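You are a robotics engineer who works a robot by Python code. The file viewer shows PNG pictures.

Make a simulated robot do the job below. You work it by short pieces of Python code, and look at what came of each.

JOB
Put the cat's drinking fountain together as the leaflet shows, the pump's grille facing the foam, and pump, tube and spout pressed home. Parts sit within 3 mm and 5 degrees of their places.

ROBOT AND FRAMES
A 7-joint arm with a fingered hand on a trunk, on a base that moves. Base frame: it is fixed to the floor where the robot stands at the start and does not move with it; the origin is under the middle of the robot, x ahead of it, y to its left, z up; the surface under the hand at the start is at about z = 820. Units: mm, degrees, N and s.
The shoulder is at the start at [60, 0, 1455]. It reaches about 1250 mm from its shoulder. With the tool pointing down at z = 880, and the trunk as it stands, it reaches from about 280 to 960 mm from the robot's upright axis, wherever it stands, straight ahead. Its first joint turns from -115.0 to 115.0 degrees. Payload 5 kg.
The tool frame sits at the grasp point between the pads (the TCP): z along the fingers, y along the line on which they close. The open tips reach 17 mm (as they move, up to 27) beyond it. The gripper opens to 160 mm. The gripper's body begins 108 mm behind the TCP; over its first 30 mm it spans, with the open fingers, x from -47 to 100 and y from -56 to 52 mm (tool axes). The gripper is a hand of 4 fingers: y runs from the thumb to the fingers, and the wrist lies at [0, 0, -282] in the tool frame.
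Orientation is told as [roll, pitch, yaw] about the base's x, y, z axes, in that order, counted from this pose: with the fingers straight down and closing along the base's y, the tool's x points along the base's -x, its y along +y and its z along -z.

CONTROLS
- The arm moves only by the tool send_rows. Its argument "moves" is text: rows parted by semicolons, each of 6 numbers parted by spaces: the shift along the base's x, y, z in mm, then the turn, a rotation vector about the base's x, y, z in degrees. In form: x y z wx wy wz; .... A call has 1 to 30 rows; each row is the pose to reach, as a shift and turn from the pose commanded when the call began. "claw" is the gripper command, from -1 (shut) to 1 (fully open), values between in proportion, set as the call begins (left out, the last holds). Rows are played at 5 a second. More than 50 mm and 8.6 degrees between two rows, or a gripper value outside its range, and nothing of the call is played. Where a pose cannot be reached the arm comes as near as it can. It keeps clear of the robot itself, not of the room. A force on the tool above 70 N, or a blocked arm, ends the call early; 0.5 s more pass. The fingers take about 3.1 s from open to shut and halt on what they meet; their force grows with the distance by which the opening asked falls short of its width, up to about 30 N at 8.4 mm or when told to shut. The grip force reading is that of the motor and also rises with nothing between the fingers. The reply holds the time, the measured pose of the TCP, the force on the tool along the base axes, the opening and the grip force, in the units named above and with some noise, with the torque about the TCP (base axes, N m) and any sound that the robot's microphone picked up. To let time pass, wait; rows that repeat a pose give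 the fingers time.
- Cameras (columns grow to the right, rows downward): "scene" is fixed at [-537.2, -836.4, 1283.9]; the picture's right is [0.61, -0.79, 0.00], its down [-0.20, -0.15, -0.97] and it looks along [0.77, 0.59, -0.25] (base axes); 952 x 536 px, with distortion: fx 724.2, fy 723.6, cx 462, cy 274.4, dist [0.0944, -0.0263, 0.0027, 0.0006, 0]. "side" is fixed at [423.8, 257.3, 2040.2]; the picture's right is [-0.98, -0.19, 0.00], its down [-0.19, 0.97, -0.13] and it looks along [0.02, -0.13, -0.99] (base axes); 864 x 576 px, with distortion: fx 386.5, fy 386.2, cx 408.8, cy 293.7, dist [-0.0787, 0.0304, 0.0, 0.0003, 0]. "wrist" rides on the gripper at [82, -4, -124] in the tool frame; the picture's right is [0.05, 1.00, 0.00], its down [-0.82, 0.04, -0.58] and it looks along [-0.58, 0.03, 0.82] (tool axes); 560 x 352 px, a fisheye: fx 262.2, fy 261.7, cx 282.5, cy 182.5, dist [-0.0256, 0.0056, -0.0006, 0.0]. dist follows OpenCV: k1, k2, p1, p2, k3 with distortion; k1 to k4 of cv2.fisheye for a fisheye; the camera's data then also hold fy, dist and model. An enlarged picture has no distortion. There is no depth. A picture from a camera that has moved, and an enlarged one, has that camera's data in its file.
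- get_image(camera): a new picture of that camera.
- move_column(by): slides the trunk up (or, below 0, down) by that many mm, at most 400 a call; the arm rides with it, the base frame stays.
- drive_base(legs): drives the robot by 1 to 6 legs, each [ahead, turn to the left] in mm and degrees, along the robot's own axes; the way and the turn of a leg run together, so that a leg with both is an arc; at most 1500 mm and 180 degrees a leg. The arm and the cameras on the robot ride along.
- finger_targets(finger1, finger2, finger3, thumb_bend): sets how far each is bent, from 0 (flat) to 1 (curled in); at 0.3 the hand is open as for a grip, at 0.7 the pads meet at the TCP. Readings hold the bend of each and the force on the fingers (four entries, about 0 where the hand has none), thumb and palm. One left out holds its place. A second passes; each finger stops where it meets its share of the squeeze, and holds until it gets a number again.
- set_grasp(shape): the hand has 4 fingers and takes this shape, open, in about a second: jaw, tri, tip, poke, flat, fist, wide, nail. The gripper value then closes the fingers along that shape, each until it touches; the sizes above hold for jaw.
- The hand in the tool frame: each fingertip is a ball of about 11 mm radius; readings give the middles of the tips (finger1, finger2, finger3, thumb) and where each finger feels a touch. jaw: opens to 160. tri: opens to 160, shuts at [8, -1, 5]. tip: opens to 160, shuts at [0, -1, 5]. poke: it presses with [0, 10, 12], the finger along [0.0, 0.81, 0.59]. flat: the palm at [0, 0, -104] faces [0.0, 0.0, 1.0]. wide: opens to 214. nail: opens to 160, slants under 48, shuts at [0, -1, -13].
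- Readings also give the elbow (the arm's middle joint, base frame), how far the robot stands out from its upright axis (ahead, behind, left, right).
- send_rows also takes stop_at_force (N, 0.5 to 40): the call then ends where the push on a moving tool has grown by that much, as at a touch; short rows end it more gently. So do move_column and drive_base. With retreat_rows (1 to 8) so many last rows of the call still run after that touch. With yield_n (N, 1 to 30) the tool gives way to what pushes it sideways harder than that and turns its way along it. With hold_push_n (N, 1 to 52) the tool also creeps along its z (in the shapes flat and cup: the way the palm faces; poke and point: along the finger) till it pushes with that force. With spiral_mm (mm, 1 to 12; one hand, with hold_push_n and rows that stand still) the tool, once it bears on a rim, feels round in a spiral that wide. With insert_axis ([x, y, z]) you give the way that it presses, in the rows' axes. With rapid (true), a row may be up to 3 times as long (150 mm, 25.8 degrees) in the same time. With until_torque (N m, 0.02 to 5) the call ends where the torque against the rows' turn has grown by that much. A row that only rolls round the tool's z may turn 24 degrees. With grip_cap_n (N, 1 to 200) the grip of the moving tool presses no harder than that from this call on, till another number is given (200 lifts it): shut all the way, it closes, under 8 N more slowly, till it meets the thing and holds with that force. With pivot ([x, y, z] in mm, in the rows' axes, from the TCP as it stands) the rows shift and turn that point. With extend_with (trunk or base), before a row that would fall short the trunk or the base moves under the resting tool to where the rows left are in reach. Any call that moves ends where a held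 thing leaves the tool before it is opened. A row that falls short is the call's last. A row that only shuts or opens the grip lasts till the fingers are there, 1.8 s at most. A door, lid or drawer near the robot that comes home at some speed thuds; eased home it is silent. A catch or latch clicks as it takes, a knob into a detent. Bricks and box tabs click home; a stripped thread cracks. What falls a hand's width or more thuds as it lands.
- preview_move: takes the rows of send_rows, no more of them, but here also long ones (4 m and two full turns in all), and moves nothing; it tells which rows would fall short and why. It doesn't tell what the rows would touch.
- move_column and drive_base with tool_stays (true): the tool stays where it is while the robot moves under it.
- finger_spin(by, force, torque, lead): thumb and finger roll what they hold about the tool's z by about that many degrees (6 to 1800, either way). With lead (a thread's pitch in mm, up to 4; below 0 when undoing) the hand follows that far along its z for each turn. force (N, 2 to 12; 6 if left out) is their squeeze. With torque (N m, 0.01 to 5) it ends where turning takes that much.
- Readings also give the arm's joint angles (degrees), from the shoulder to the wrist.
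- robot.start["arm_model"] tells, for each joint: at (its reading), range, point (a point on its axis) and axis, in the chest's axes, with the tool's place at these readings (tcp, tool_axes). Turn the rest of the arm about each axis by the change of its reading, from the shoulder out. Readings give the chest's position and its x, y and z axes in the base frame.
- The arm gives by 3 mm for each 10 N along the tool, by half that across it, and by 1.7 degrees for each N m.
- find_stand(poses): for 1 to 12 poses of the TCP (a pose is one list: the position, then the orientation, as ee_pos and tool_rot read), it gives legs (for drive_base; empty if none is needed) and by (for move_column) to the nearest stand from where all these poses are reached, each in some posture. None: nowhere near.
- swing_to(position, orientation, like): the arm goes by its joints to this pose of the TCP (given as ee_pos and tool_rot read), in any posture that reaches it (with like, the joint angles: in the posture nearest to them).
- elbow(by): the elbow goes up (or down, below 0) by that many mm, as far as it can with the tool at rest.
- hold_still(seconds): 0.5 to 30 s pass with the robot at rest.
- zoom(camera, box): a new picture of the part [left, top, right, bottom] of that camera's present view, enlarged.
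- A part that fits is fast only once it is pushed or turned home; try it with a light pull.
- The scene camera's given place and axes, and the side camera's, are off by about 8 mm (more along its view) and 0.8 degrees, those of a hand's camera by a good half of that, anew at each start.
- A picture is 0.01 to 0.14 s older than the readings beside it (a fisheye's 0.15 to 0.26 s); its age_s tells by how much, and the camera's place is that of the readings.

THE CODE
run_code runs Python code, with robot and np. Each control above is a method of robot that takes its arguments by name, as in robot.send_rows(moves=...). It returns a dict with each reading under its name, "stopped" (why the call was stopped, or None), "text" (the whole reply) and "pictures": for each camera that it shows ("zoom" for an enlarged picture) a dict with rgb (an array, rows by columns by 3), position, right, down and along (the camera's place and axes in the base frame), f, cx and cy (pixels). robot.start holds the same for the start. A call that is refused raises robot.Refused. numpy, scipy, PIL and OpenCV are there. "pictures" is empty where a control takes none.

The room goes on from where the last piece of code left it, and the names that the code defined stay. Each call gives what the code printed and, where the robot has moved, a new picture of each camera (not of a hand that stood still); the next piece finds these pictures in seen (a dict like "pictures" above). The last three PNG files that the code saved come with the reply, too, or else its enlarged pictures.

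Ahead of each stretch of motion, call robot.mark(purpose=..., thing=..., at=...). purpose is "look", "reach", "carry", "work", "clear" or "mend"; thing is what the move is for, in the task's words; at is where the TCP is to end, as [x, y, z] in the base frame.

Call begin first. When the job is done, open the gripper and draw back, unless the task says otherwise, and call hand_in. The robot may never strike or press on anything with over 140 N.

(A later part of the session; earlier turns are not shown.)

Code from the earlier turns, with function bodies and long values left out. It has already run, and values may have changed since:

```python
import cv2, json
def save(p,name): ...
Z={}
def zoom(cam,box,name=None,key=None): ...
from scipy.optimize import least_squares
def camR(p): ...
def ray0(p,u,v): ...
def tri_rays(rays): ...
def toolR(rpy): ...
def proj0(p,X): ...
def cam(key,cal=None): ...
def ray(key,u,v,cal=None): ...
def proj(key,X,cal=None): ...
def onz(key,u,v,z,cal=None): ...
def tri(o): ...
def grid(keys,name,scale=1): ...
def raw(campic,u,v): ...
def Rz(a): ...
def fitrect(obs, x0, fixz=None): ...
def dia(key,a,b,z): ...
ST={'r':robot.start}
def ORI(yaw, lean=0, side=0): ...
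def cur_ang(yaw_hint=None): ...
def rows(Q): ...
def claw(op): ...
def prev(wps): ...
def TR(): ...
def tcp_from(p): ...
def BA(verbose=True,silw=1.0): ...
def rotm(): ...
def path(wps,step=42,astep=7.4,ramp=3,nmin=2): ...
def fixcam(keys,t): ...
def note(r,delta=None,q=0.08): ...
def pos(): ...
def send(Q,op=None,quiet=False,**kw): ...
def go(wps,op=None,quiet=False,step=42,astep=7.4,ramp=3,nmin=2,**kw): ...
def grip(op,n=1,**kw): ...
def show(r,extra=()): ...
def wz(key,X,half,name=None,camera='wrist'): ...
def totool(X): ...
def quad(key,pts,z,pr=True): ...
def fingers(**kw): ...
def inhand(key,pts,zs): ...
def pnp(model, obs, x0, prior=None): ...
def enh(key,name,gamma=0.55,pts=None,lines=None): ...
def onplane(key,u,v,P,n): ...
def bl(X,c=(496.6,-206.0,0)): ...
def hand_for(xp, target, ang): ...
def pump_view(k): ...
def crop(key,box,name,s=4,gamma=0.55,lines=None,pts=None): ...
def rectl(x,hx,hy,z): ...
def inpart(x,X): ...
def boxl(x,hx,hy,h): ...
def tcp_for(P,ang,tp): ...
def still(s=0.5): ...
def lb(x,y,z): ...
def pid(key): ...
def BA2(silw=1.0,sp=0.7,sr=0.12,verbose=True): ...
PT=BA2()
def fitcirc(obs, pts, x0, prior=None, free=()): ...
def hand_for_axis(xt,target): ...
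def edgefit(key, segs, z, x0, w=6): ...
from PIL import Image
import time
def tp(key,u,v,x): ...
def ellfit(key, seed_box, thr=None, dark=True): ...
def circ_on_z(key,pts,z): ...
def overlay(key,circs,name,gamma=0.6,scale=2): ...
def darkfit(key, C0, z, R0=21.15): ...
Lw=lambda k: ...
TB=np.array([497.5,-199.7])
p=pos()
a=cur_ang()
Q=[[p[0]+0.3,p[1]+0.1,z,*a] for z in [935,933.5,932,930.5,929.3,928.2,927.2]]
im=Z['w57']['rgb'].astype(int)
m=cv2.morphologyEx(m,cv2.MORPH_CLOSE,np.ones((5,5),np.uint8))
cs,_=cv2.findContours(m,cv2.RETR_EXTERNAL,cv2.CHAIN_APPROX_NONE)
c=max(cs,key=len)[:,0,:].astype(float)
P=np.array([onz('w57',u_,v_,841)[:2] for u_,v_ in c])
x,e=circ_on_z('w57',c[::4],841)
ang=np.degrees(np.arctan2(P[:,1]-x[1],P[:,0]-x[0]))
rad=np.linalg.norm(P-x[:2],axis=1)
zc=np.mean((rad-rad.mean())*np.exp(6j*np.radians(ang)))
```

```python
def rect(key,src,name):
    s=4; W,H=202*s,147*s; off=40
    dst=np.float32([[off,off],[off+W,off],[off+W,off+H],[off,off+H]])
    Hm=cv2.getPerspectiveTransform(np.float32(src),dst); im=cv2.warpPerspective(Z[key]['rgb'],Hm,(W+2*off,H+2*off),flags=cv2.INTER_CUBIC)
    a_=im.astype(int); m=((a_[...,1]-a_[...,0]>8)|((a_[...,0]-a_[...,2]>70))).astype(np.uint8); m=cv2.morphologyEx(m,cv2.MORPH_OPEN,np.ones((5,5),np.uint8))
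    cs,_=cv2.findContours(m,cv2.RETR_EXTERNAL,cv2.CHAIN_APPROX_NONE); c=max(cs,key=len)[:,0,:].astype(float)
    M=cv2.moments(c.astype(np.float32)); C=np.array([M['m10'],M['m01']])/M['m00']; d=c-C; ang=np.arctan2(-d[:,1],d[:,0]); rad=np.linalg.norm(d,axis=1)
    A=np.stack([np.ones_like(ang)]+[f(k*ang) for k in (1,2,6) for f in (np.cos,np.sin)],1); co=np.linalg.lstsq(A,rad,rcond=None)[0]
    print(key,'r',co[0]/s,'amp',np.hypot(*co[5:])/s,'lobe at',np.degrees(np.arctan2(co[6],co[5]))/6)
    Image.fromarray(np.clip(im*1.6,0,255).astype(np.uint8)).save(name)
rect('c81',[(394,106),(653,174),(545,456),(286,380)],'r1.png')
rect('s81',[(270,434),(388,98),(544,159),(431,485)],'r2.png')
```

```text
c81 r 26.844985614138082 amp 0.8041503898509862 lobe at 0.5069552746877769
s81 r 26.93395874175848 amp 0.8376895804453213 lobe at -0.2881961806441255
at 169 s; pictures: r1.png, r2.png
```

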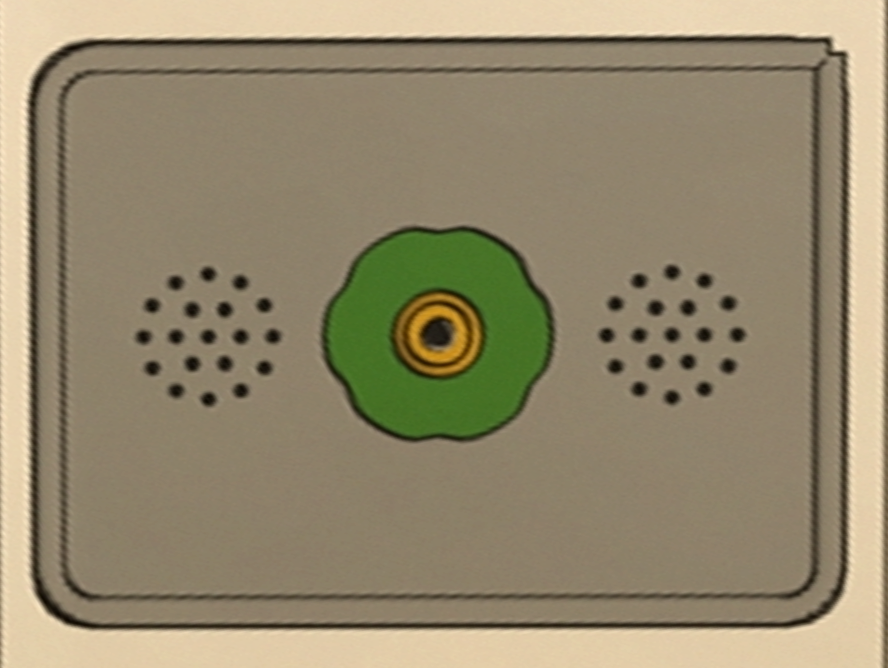

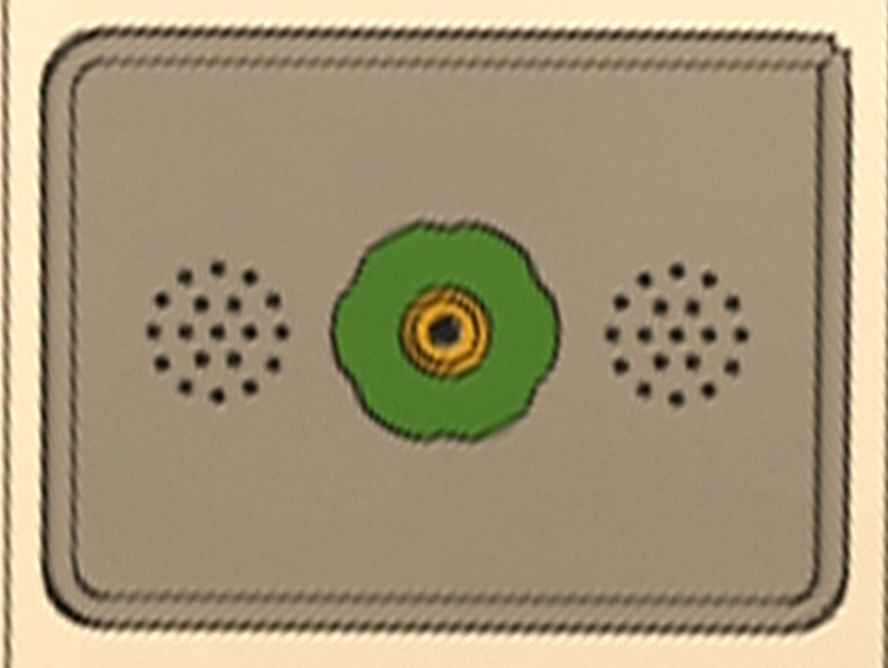

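```python
p=pos(); a=cur_ang()
robot.mark(purpose='clear',thing='lid',at=[round(p[0]),round(p[1]),952])
r=send([[*p,*a]]*2+[[p[0],p[1],p[2]+6,*a],[p[0]+1,p[1],p[2]+20,*a]],op=56,quiet=True); print(r['stopped'],r['wrist_force'],r['opening'])
SP=np.array([795.35,-27.7,839.5]); AS=[5.1,0,1.75]
t=tcp_for(SP,AS,[0,-0.8,5.3]); print(t)
p=pos()
robot.mark(purpose='reach',thing='spout',at=[round(v) for v in t[:3]])
if r['stopped'] is None:
    r=go([[p[0]+15,p[1]+2,965,*a],[560,-186,970,8,0,2],[690,-108,945,6.5,0,1.8],[783,-35,898,*AS],[t[0],t[1],874,*AS]],op=72,step=42)
    time.sleep(0.5)
    q=wz('w83',SP,60,'w83.png')
    q=wz('c83',[*TB,915],50,'c83.png',camera='scene')
    q=wz('s83',[*TB,915],42,'s83.png',camera='side')
```

```text
None [0.4, 0.0, 0.7] 56.1
[795.29 -27.06 844.82   5.1    0.     1.75]
rows 12
stopped : None
time_s : 174.8
ee_pos : [794.3, -28.4, 873.7]
tool_rot : [1.9, 0.0, 5.5]
wrist_force : [-1.0, -0.4, 0.8]
ft_torque : [0.03, 0.0, -0.01]
opening : 71.2
gripper_force : 0.0
bend : [0.02, 0.52, 0.02, 0.52]
finger forces : [0.1, 0.0, 0.0, 0.0, 0.0, 0.1]
fingertips : [[30.1, 123.4, -13.2], [-0.2, 46.4, 5.8], [-30.0, 123.1, -13.3], [0.2, -48.5, 4.2]]
joint angles : [20.9, 79.0, 27.9, 78.9, -49.5, 34.7, -66.3]
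>> joints allow a turn about the tool's z of: [310.0, -110.0]
fused [794.94 -27.81 873.62] cam [795.04 -28.32 872.95] [5.48 0.1  1.84]
at 175 s; pictures: scene, wrist, side, w83.png, c83.png, s83.png
```

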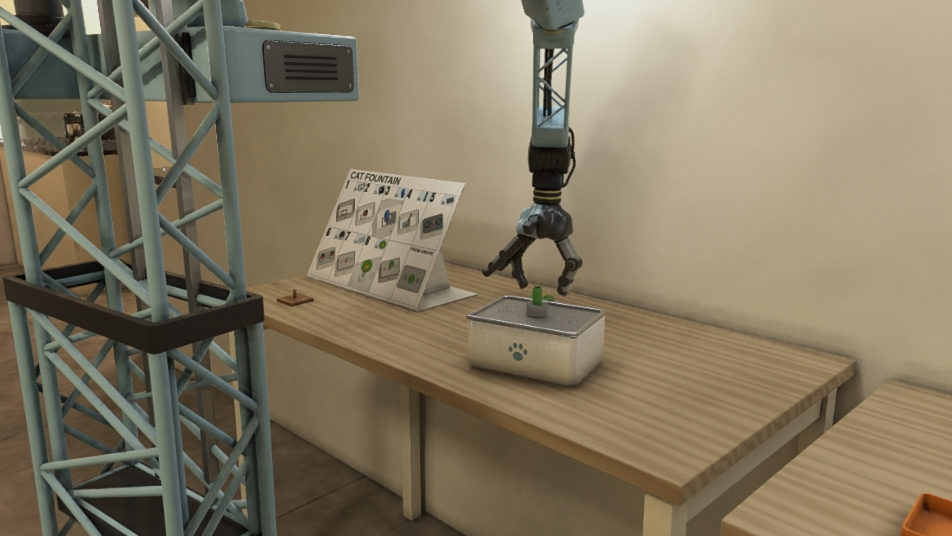

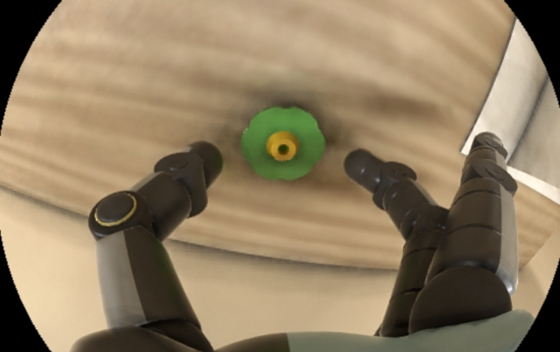

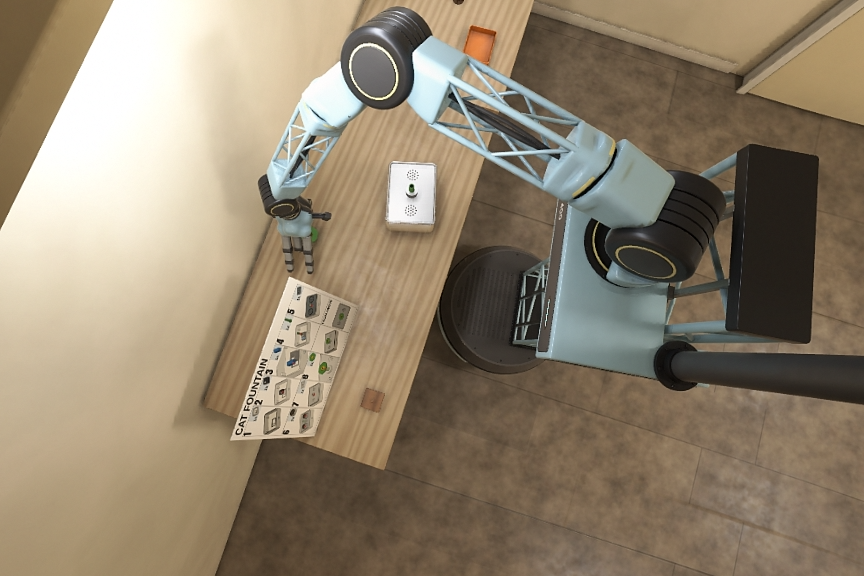

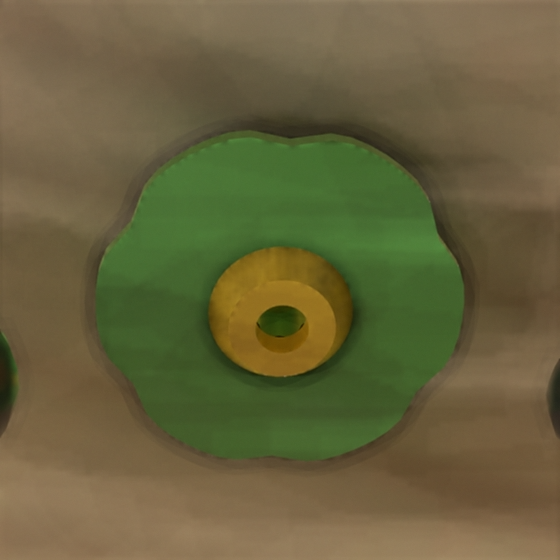

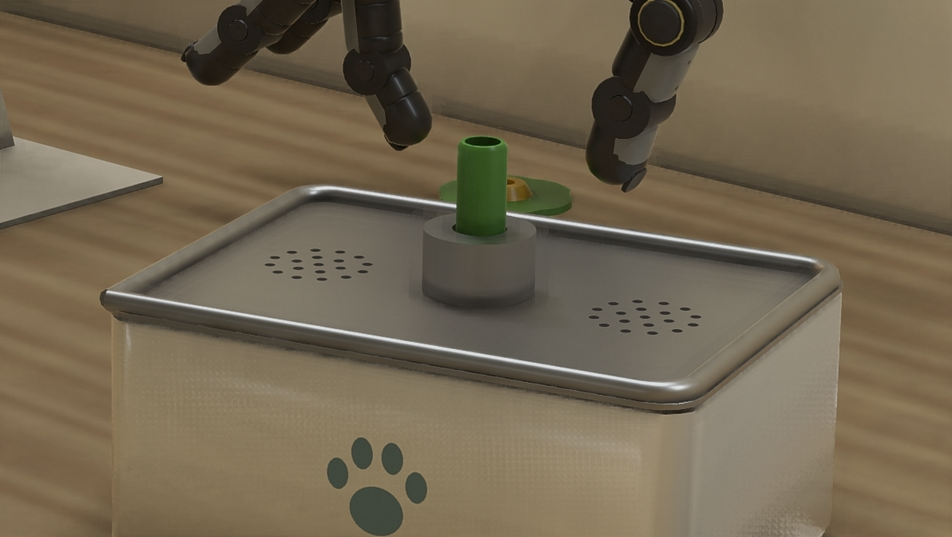

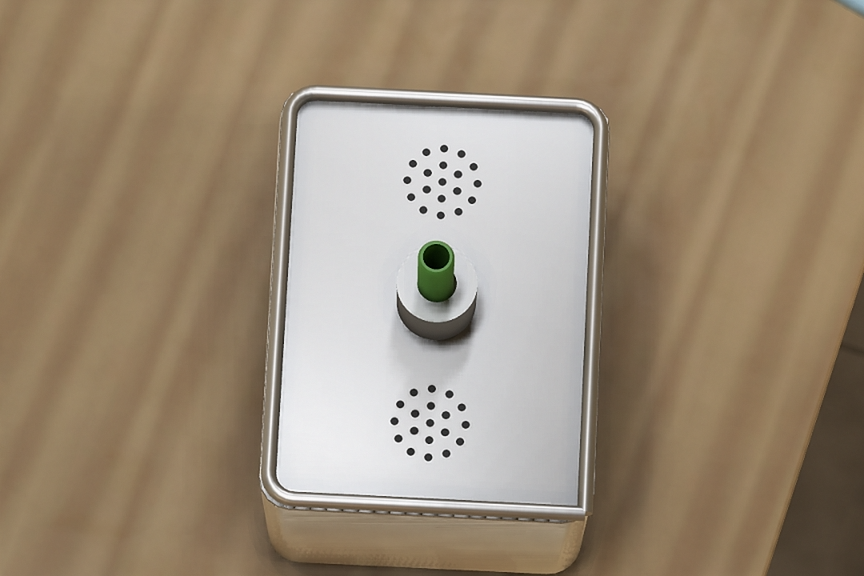

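```python
hp=tri([('c83',318.7,264.5),('s83',430,423)]); hm=tri([('c83',645,317),('s83',442.5,182)]); print(hp,hm)
d=hp[0]-hm[0]; print('mid',(hp[0]+hm[0])/2,'yaw',np.degrees(np.arctan2(d[1],d[0]))-90,'tilt',np.degrees(np.arcsin(d[2]/np.linalg.norm(d))))
print('tube',tri([('c83',483,141.5),('s83',435.5,255.5)]))
def flower(key,z,sel=None):
    im=Z[key]['rgb'].astype(int); m=((im[...,1]-im[...,0]>14)|((im[...,0]-im[...,2]>80))).astype(np.uint8)
    m=cv2.morphologyEx(m,cv2.MORPH_CLOSE,np.ones((7,7),np.uint8))
    cs,_=cv2.findContours(m,cv2.RETR_EXTERNAL,cv2.CHAIN_APPROX_NONE); c=max(cs,key=len)[:,0,:].astype(float)[::3]
    if sel is not None: c=c[sel(c)]
    P=np.array([onz(key,u_,v_,z)[:2] for u_,v_ in c]); return c,P
for z in (840,841,842):
    x,e=circ_on_z('w83',[(228.5,328),(336,328),(282,280.5),(282,376)],z+6.2); x2,e=circ_on_z('w83',[(208.5,311),(353,311),(280,247)],z)
    x3,e=circ_on_z('w83',[(95.5,300),(464.5,300),(190,449),(365,446),(170,170),(405,175)],z); print(z,x,x2,x3,e)
q=wz('c84',[440,-300,906],10,'c84.png',camera='scene')
q=wz('c85',[410,-110,906],10,'c85.png',camera='scene')
q=wz('c86',[585,-288,906],10,'c86.png',camera='scene')
```

```text
(array([ 488.9 , -142.93,  909.49]), [0.1751950107681399, 0.17519501076807642]) (array([ 504.59, -255.83,  909.62]), [0.2331413472998098, 0.23314134729970296])
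mid [ 496.75 -199.38  909.56] yaw 7.913263046048755 tilt -0.06908528357116533
tube (array([ 497.69, -199.55,  958.94]), [0.05931001973493714, 0.05931001973500883])
840 [797.59 -27.05   8.13] [798.2  -26.93  11.29] [798.55 -26.89  28.77] 0.12815688716478432
841 [797.07 -27.16   8.08] [797.7  -27.04  11.22] [798.05 -27.    28.59] 0.12734599287556259
842 [796.55 -27.28   8.02] [797.19 -27.16  11.15] [797.54 -27.12  28.4 ] 0.1265351844468972
at 175 s; pictures: c84.png, c85.png, c86.png
```

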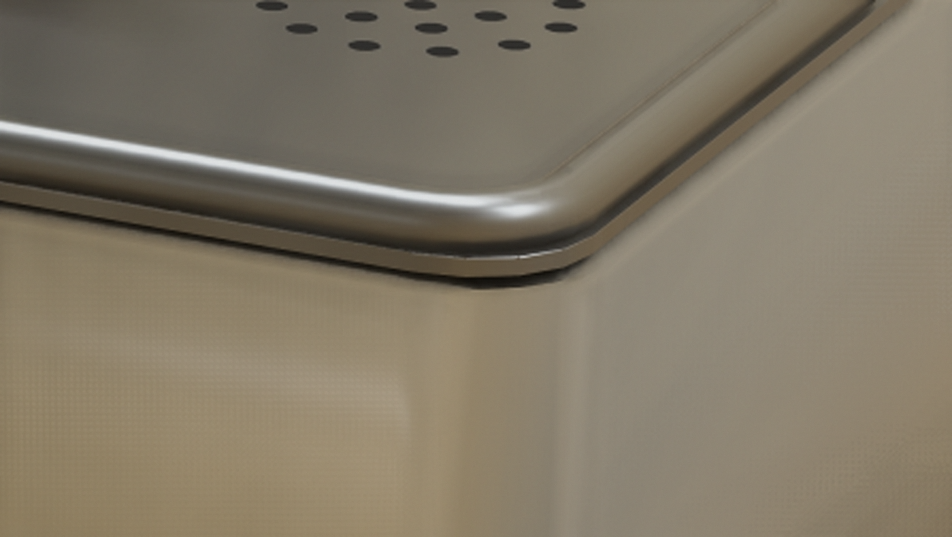

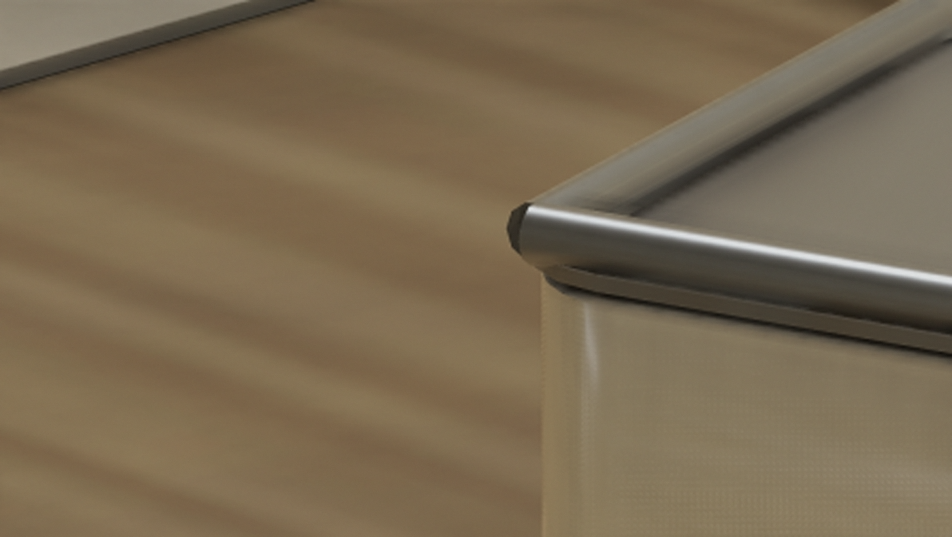

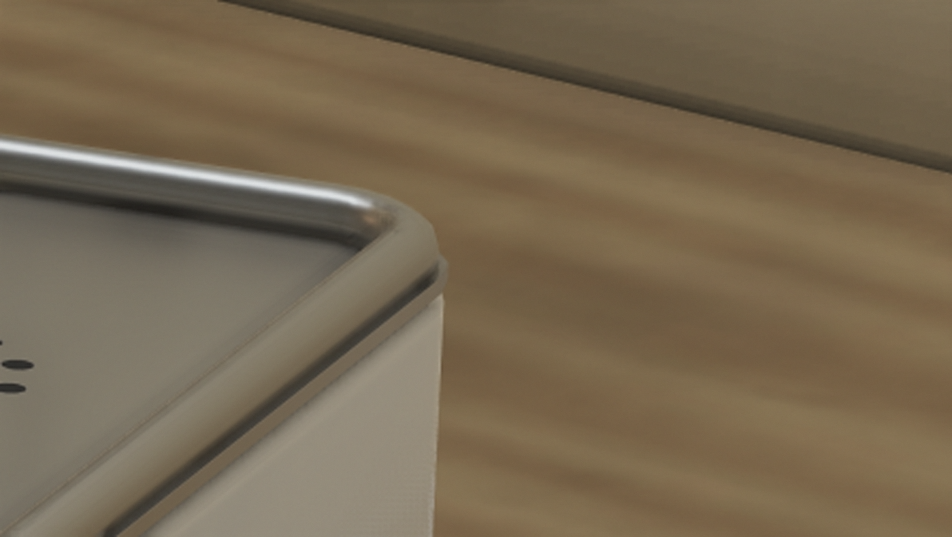

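```python
print('hole',tri([('w57',335.5,324.5),('w80',276,265),('s80',444,292),('c76',504,297.5),('w83',282,328.5)]))
print('hole (fixed cams)',tri([('s80',444,292),('c76',504,297.5)]), 'wrist',tri([('w57',335.5,324.5),('w80',276,265),('w83',282,328.5)]))
def rflower(th):
    a_=np.array([-30,-24,-18,-12,-6,0,6,12,18,24,30]); r_=np.array([26.15,26.8,27.7,28,28.02,28.05,28.02,28,27.6,26.7,26.15])/28.05
    return np.interp((th+30)%60-30,a_,r_)
def edgepts(key,C,z,R0,yaw0,far=True,w=1.6,skip=None):
    from scipy.ndimage import map_coordinates
    im=Z[key]['rgb'].astype(np.float32); g=cv2.GaussianBlur(im[...,1]-im[...,0],(0,0),0.8); o,_=cam(key); out=[]
    for th in np.arange(0,360,3.):
        d=np.array([np.cos(np.radians(th)),np.sin(np.radians(th)),0]); 
        if skip and skip(th): continue
        R_=R0*rflower(th-yaw0); near=(o-np.r_[C,z]-d*R_)@d>0
        zz=z-3 if near else z
        u0=np.array(proj(key,np.r_[C,zz]+d*(R_-w)))[:2]; u1=np.array(proj(key,np.r_[C,zz]+d*(R_+w)))[:2]
        uv=u0+(u1-u0)*np.linspace(0,1,80)[:,None]; pr=map_coordinates(g,[uv[:,1],uv[:,0]],order=1)
        hi,lo=np.median(pr[:12]),np.median(pr[-12:])
        if hi-lo<15: continue
        i=np.where(pr>(hi+lo)/2)[0].max(); out.append((key,*uv[i],near))
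    return out
E={'w57':edgepts('w57',[795.35,-27.7],841,28.05,35.1),'s80':edgepts('s80',onz('s80',450,299,841)[:2],841,28.05,35.1),'w83':edgepts('w83',[798,-27],841,28.4,35.1)}
def ffit(obs,z=None,R=None):
    def f(x):
        r=[]
        for k,u_,v_,near in obs:
            P=onz(k,u_,v_,(z or x[2])-3*near)[:2]-x[:2]; r.append(np.linalg.norm(P)-(R or x[3])*rflower(np.degrees(np.arctan2(P[1],P[0]))-x[4]))
        return np.array(r+[1e-3*(x[2]-841),1e-3*(x[3]-28)])
    s=least_squares(f,[796,-27.5,841,28,35.1],loss='soft_l1',f_scale=0.15); return s.x.round(2),np.std(s.fun).round(2)
for k in E: print(k,len(E[k]),ffit(E[k],z=841),ffit(E[k],z=842))
print(ffit(E['w57']+E['s80']+E['w83']))
```

```text
hole (array([795.96, -27.61, 846.19]), [0.6041919703367941, 1.4452241753181156, 0.32016947209693125, 0.9990472982739425, 1.3673132865882023])
hole (fixed cams) (array([795.95, -28.15, 846.49]), [0.4933800801521198, 0.49338008015208074]) wrist (array([795.96, -27.27, 845.93]), [0.7716446646610425, 1.1330138947435178, 1.423779801801603])
w57 120 (array([795.39, -28.16, 841.  ,  27.83,  35.28]), np.float64(0.15)) (array([795.35, -27.69, 841.  ,  27.7 ,  35.28]), np.float64(0.15))
s80 120 (array([796.16, -28.05, 841.  ,  27.73,  35.09]), np.float64(0.12)) (array([795.85, -27.81, 841.  ,  27.71,  35.09]), np.float64(0.12))
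w83 120 (array([797.82, -27.15, 841.  ,  28.35,  35.54]), np.float64(0.17)) (array([797.32, -27.26, 841.  ,  28.17,  35.47]), np.float64(0.17))
(array([795.42, -27.14, 844.1 ,  27.64,  35.2 ]), np.float64(0.49))
at 175 s; pictures: none, as the robot has not moved
```

```python
o,d=ray('c77',534,499); s=((np.array([795.9,-27.9])-o[:2])@d[:2])/(d[:2]@d[:2]); print('disc top by scene',o+s*d)
t=tcp_for([796.6,-27.4,840.1],AS,[0,-0.8,5.3]); print(t)
r=go([t],step=14,stop_at_force=2.5)
time.sleep(0.5)
q=wz('w87',SP,70,'w87.png')
q=wz('c87',SP+[0,0,8],20,'c87.png',camera='scene')
E['w87']=edgepts('w87',[797,-27.4],841.3,28.2,35.1)
for z in (840.3,841.3,842.3,843.3):
    x,e=ffit(E['w87'],z=z); print(z,x,e,totool([x[0],x[1],z-1.5]))
```

```text
disc top by scene [795.62 -27.44 841.98]
[796.54 -26.76 845.42   5.1    0.     1.75]
rows 5
stopped : None
time_s : 176.4
ee_pos : [796.8, -26.1, 845.9]
tool_rot : [1.8, 0.0, 4.9]
wrist_force : [0.2, 0.1, -0.8]
ft_torque : [-0.03, 0.03, -0.01]
opening : 71.2
gripper_force : 0.0
bend : [0.02, 0.52, 0.02, 0.52]
finger forces : [0.0, 0.0, 0.0, 0.1, 0.1, 0.0]
fingertips : [[30.1, 123.4, -13.2], [-0.2, 46.4, 5.8], [-30.0, 123.1, -13.3], [0.2, -48.5, 4.2]]
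joint angles : [20.0, 81.7, 27.2, 76.4, -49.5, 34.0, -66.1]
>> joints allow a turn about the tool's z of: [310.0, -110.0]
fused [796.79 -26.43 845.51] cam [797.5  -25.79 845.37] [5.05 0.03 1.9 ]
840.3 [796.4  -27.78 841.    28.    35.39] 0.23 [ 0.51 -1.53  6.66]
841.3 [795.82 -27.9  841.    27.79  35.39] 0.23 [ 1.09 -1.57  5.66]
842.3 [795.23 -28.01 841.    27.57  35.39] 0.23 [ 1.69 -1.59  4.66]
843.3 [794.65 -28.13 841.    27.36  35.39] 0.23 [ 2.28 -1.63  3.66]
at 176 s; pictures: scene, wrist, side, w87.png, c87.png
```

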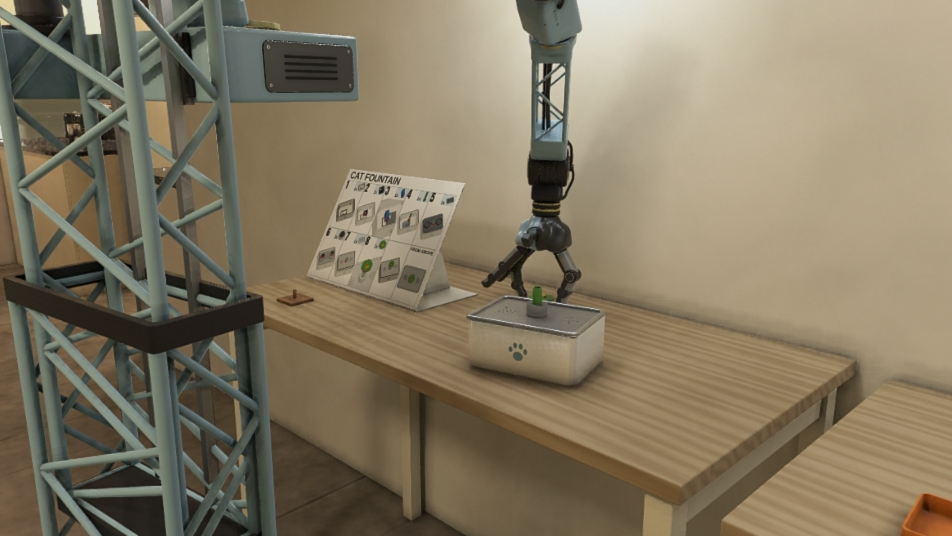

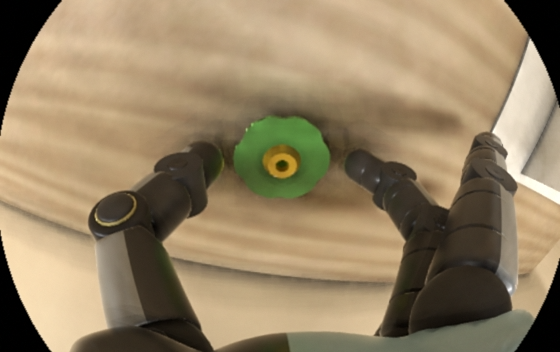

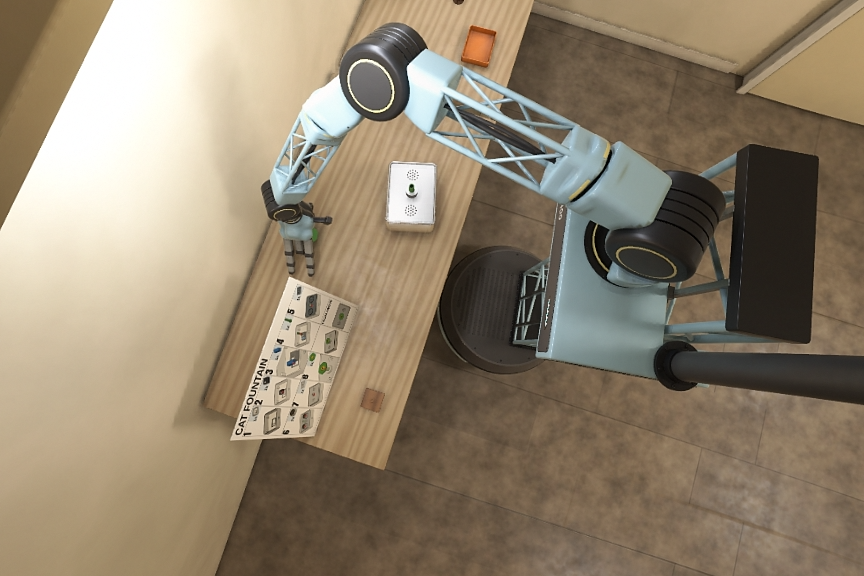

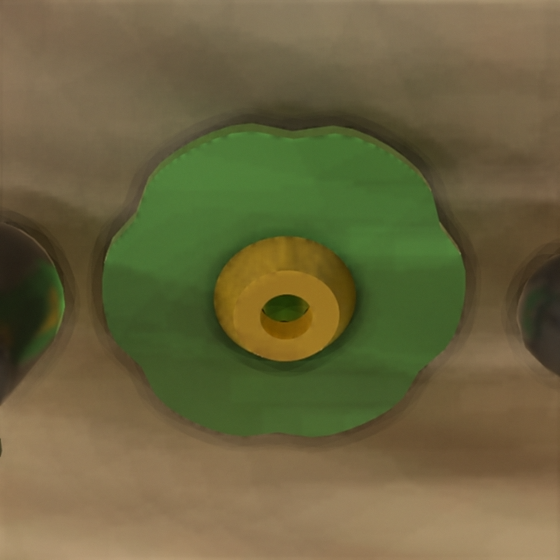

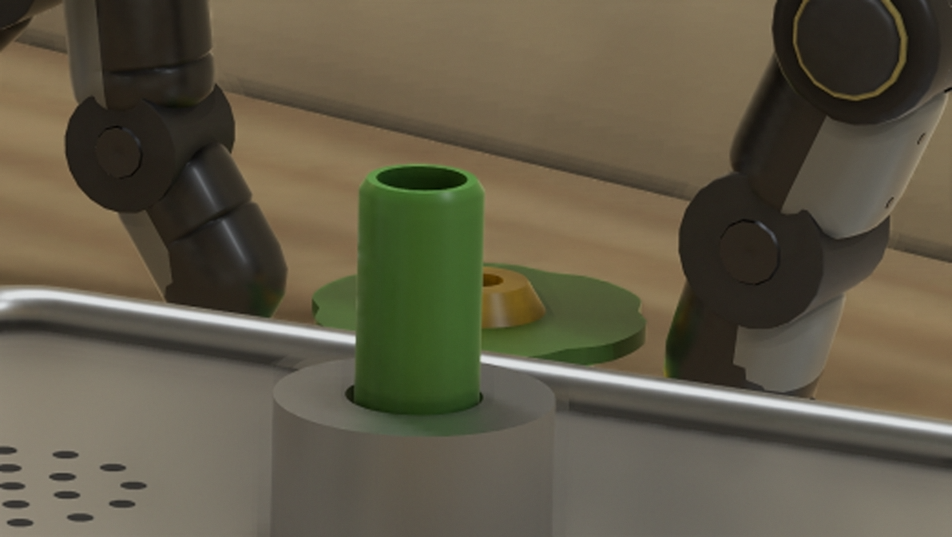

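```python
p=pos(); a=cur_ang(); sh=TR()@np.array([0.9,-0.6,0.0])
Q=[[p[0]+sh[0],p[1]+sh[1],p[2]-0.1,*a]]*3
r=send(Q,op=0,grip_cap_n=8)
time.sleep(0.5)
q=wz('w88',SP,70,'w88.png')
q=wz('c88',SP+[0,0,8],20,'c88.png',camera='scene')
```

```text
rows 3
stopped : None
time_s : 177.5
ee_pos : [795.5, -26.6, 843.6]
tool_rot : [1.8, 0.0, 4.9]
wrist_force : [0.3, -0.1, 0.8]
ft_torque : [0.0, 0.01, 0.01]
opening : 52.2
gripper_force : 6.7
bend : [0.03, 0.57, 0.02, 0.57]
finger forces : [0.1, 1.4, 0.1, 0.1, 1.5, 0.1]
fingertips : [[29.6, 122.3, -11.5], [-0.2, 37.1, 6.9], [-30.0, 123.1, -13.3], [-0.4, -40.0, 4.8]]
joint angles : [20.0, 81.7, 27.1, 76.4, -49.6, 33.9, -66.1]
>> mean force: [-0.05, 0.19, 0.13]
>> touch: [-, [1.5, 28.3, 5.8], -, [0.7, -27.8, 3.9]]
>> joints allow a turn about the tool's z of: [310.0, -110.0]
fused [795.89 -27.09 844.95] cam [796.02 -27.49 844.35] [5.02 0.03 1.83]
at 178 s; pictures: scene, wrist, side, w88.png, c88.png
```

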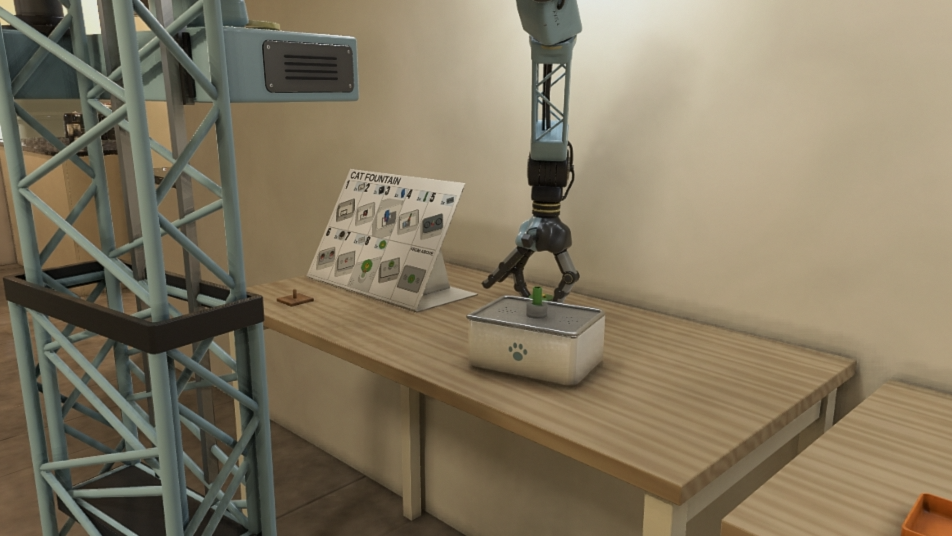

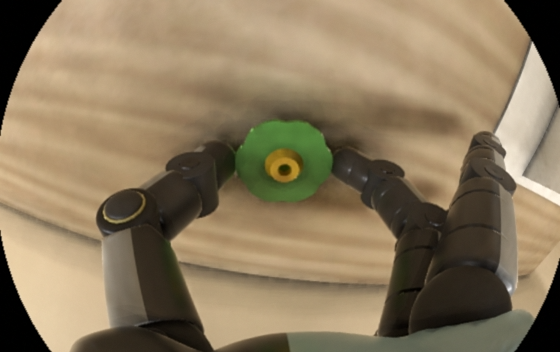

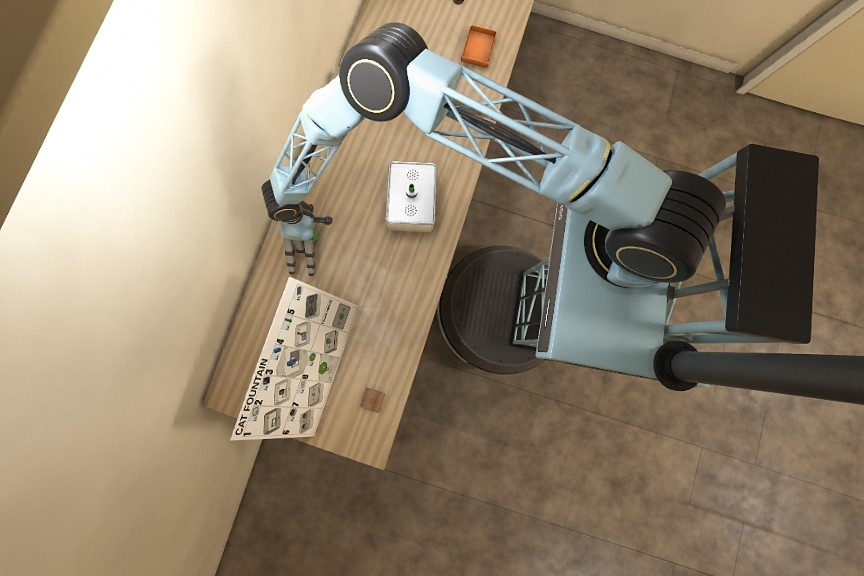

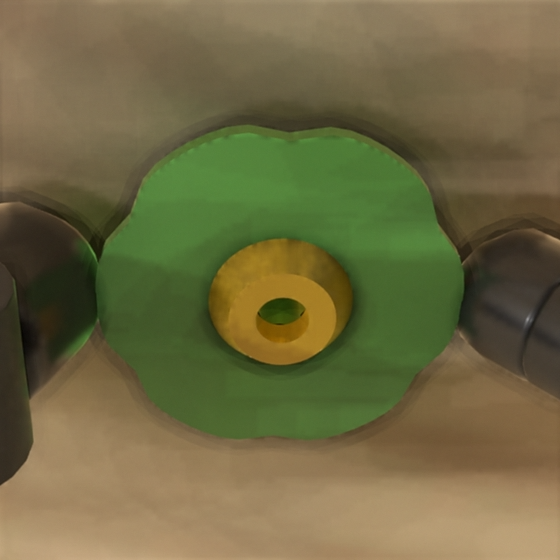

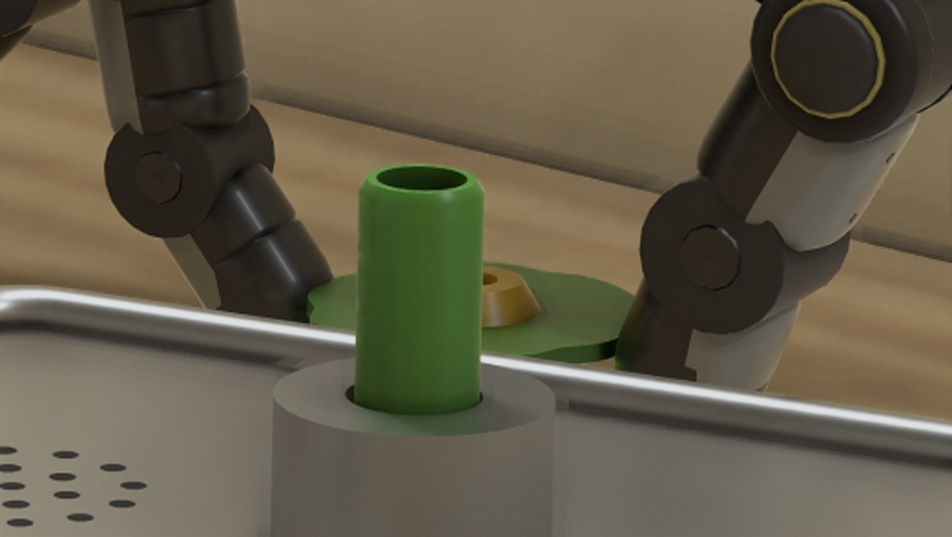

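```python
p=pos(); a=cur_ang(); T1=(ST['t'].copy(),TR().copy(),a.copy())
robot.mark(purpose='carry',thing='spout',at=[498,-199,968])
r=send([[p[0],p[1],p[2]+dz,*a] for dz in (0,0,1.5,5,12,20)])
time.sleep(0.5)
q=wz('w89',ST['t']-[0,0,5.4],70,'w89.png')
q=wz('c89',ST['t']-[0,0,5],20,'c89.png',camera='scene')
```

```text
rows 6
stopped : None
time_s : 179.3
ee_pos : [797.2, -27.0, 865.3]
tool_rot : [1.8, 0.0, 4.9]
wrist_force : [1.0, -0.2, 0.4]
ft_torque : [0.02, 0.0, 0.0]
opening : 51.1
gripper_force : 7.9
bend : [0.19, 0.58, 0.25, 0.57]
finger forces : [0.0, 7.5, 0.0, 0.1, 7.6, 0.1]
fingertips : [[30.1, 104.6, 0.7], [0.1, 34.9, 6.3], [-29.4, 97.5, 2.6], [0.1, -39.1, 2.6]]
joint angles : [20.8, 79.8, 28.1, 78.1, -50.1, 34.8, -65.5]
>> touch: [-, [0.5, 28.0, 6.1], -, [0.9, -27.9, 4.1]]
>> joints allow a turn about the tool's z of: [310.0, -110.0]
fused [796.23 -26.93 864.98] cam [796.91 -26.09 864.82] [5.   0.04 1.75]
at 179 s; pictures: scene, wrist, side, w89.png, c89.png
```

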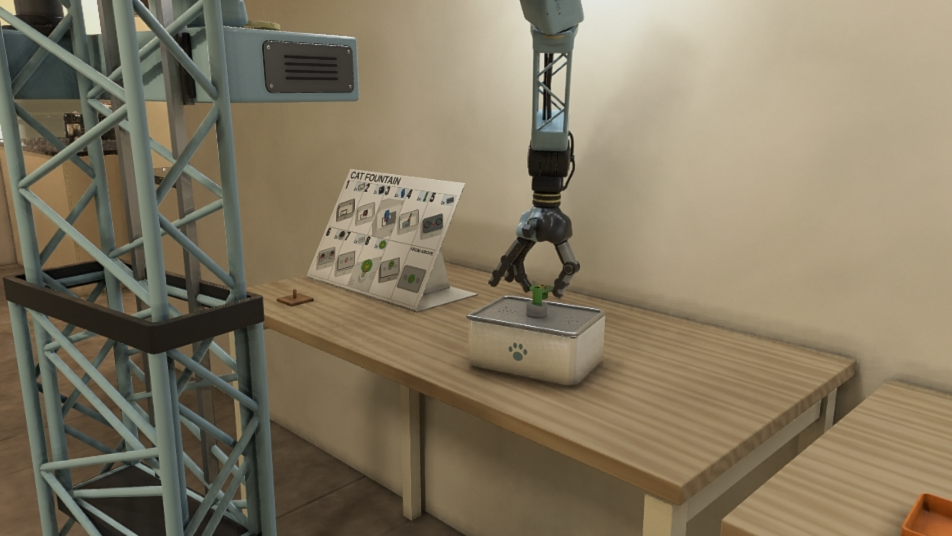

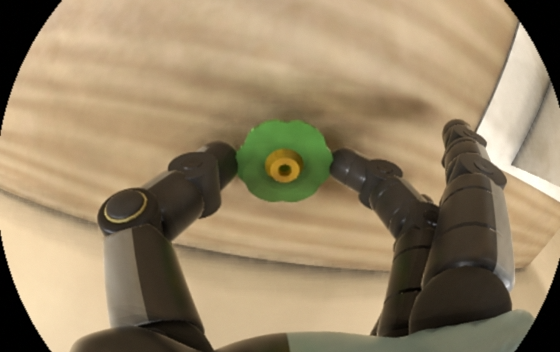

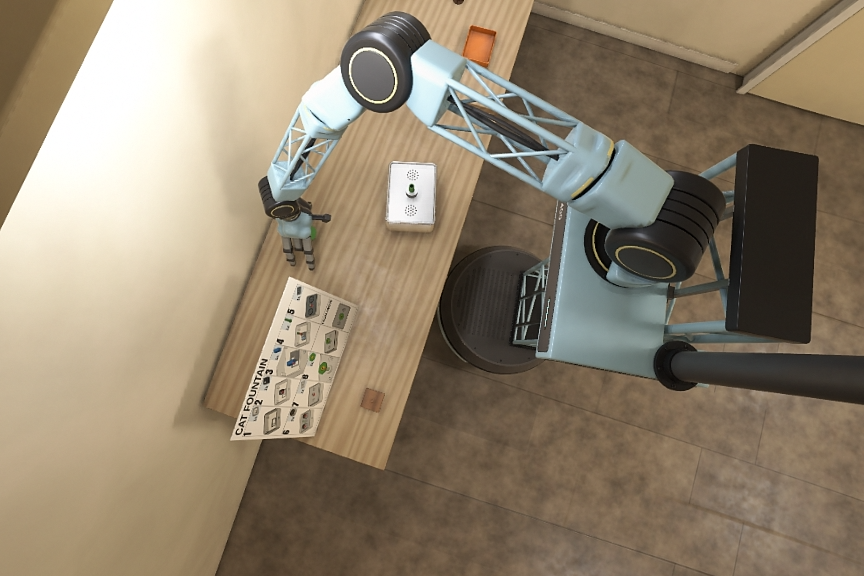

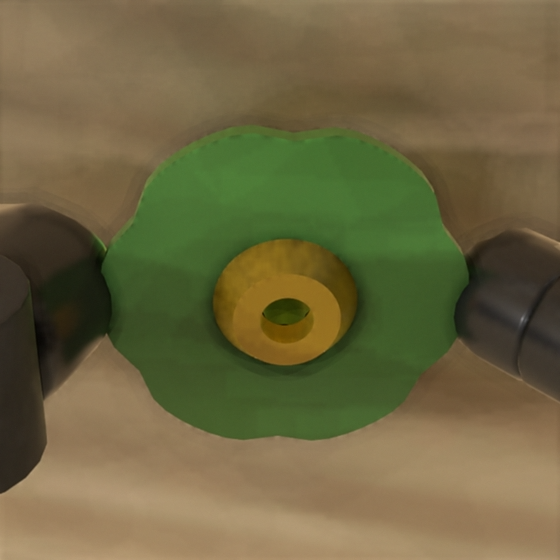

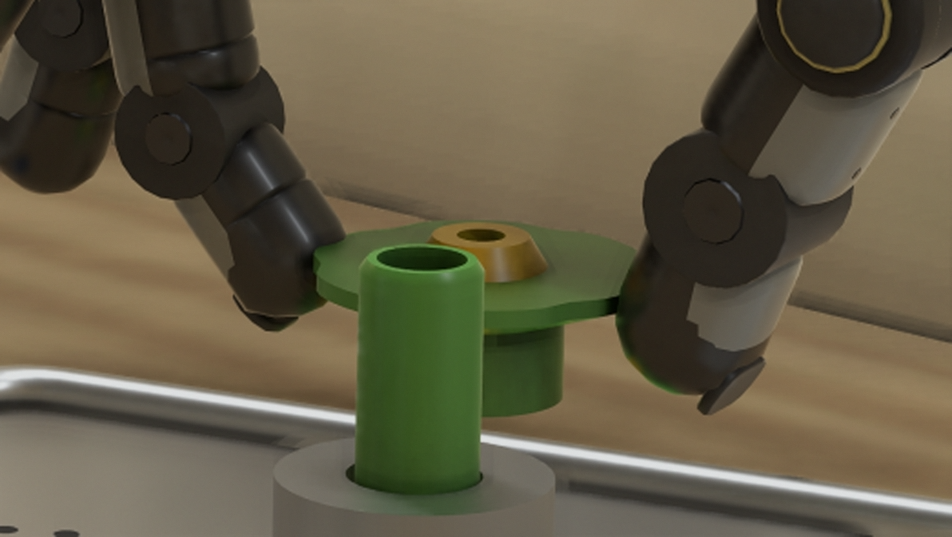

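```python
skp=lambda th: min(abs((th-95)%180),abs((95-th)%180))<22
E['w89']=edgepts('w89',(ST['t']+TR()@np.array([0,-0.3,4]))[:2],ST['t'][2]-4,27.8,35.1,skip=skp)
for dz in (3,3.5,4,4.5,5):
    x,e=ffit(E['w89'],z=ST['t'][2]-dz); print(dz,x,e,totool([x[0],x[1],ST['t'][2]-dz]))
best=min((3,3.25,3.5,3.75,4,4.25,4.5,4.75,5),key=lambda dz:abs(ffit(E['w89'],z=ST['t'][2]-dz)[0][3]-27.79))
x,e=ffit(E['w89'],z=ST['t'][2]-best); ST_=totool([x[0],x[1],ST['t'][2]-best]); print('disc top in tool',ST_)
a0=cur_ang(); AQ=[a0[0]+98.15-(x[4]+60),a0[1],a0[2]]
TB=np.array([497.6,-199.55])
t=tcp_for([*TB,958.9+20.8+10],AQ,ST_); print(t)
r=go([[780,-36,915,*a0],[690,-100,980,6,a0[1],a0[2]],[560,-180,1012,7.3,a0[1],a0[2]],[t[0]+6,t[1]+1,1004,*AQ],t],step=36)
time.sleep(0.5)
q=wz('w90',[*TB,975],70,'w90.png')
q=wz('c90',[*TB,965],24,'c90.png',camera='scene')
q=wz('s90',[*TB,965],20,'s90.png',camera='side')
```

```text
3 [796.32 -27.12 841.    28.09  35.44] 0.12 [-0.07 -0.29  2.99]
3.5 [796.61 -27.06 841.    28.2   35.44] 0.12 [-0.37 -0.27  3.49]
4 [796.91 -27.   841.    28.31  35.44] 0.12 [-0.67 -0.25  3.99]
4.5 [797.21 -26.93 841.    28.42  35.44] 0.12 [-0.98 -0.23  4.49]
5 [797.51 -26.87 841.    28.53  35.44] 0.12 [-1.28 -0.21  4.99]
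disc top in tool [-0.07 -0.29  2.99]
[ 497.5  -199.36  992.7     7.71    0.04    1.75]
rows 14
stopped : None
time_s : 182.6
ee_pos : [497.3, -198.3, 993.2]
tool_rot : [1.4, 0.0, 7.4]
wrist_force : [0.3, -0.1, -0.1]
ft_torque : [0.02, 0.0, 0.01]
opening : 50.9
gripper_force : 8.3
bend : [0.26, 0.58, 0.27, 0.57]
finger forces : [0.0, 7.5, 0.0, 0.0, 7.4, 0.0]
fingertips : [[30.7, 96.1, 4.2], [0.0, 35.0, 6.4], [-29.7, 94.4, 5.3], [0.1, -39.1, 2.6]]
joint angles : [35.5, 52.5, 11.2, 125.4, -65.0, 8.6, -61.1]
>> touch: [-, [1.6, 26.7, 5.8], -, [1.2, -28.3, 4.4]]
>> joints allow a turn about the tool's z of: [360.0, -120.0]
fused [ 497.43 -198.63  993.28] cam [ 497.43 -197.68  994.38] [7.46 0.19 1.54]
at 183 s; pictures: scene, wrist, side, w90.png, c90.png, s90.png
```

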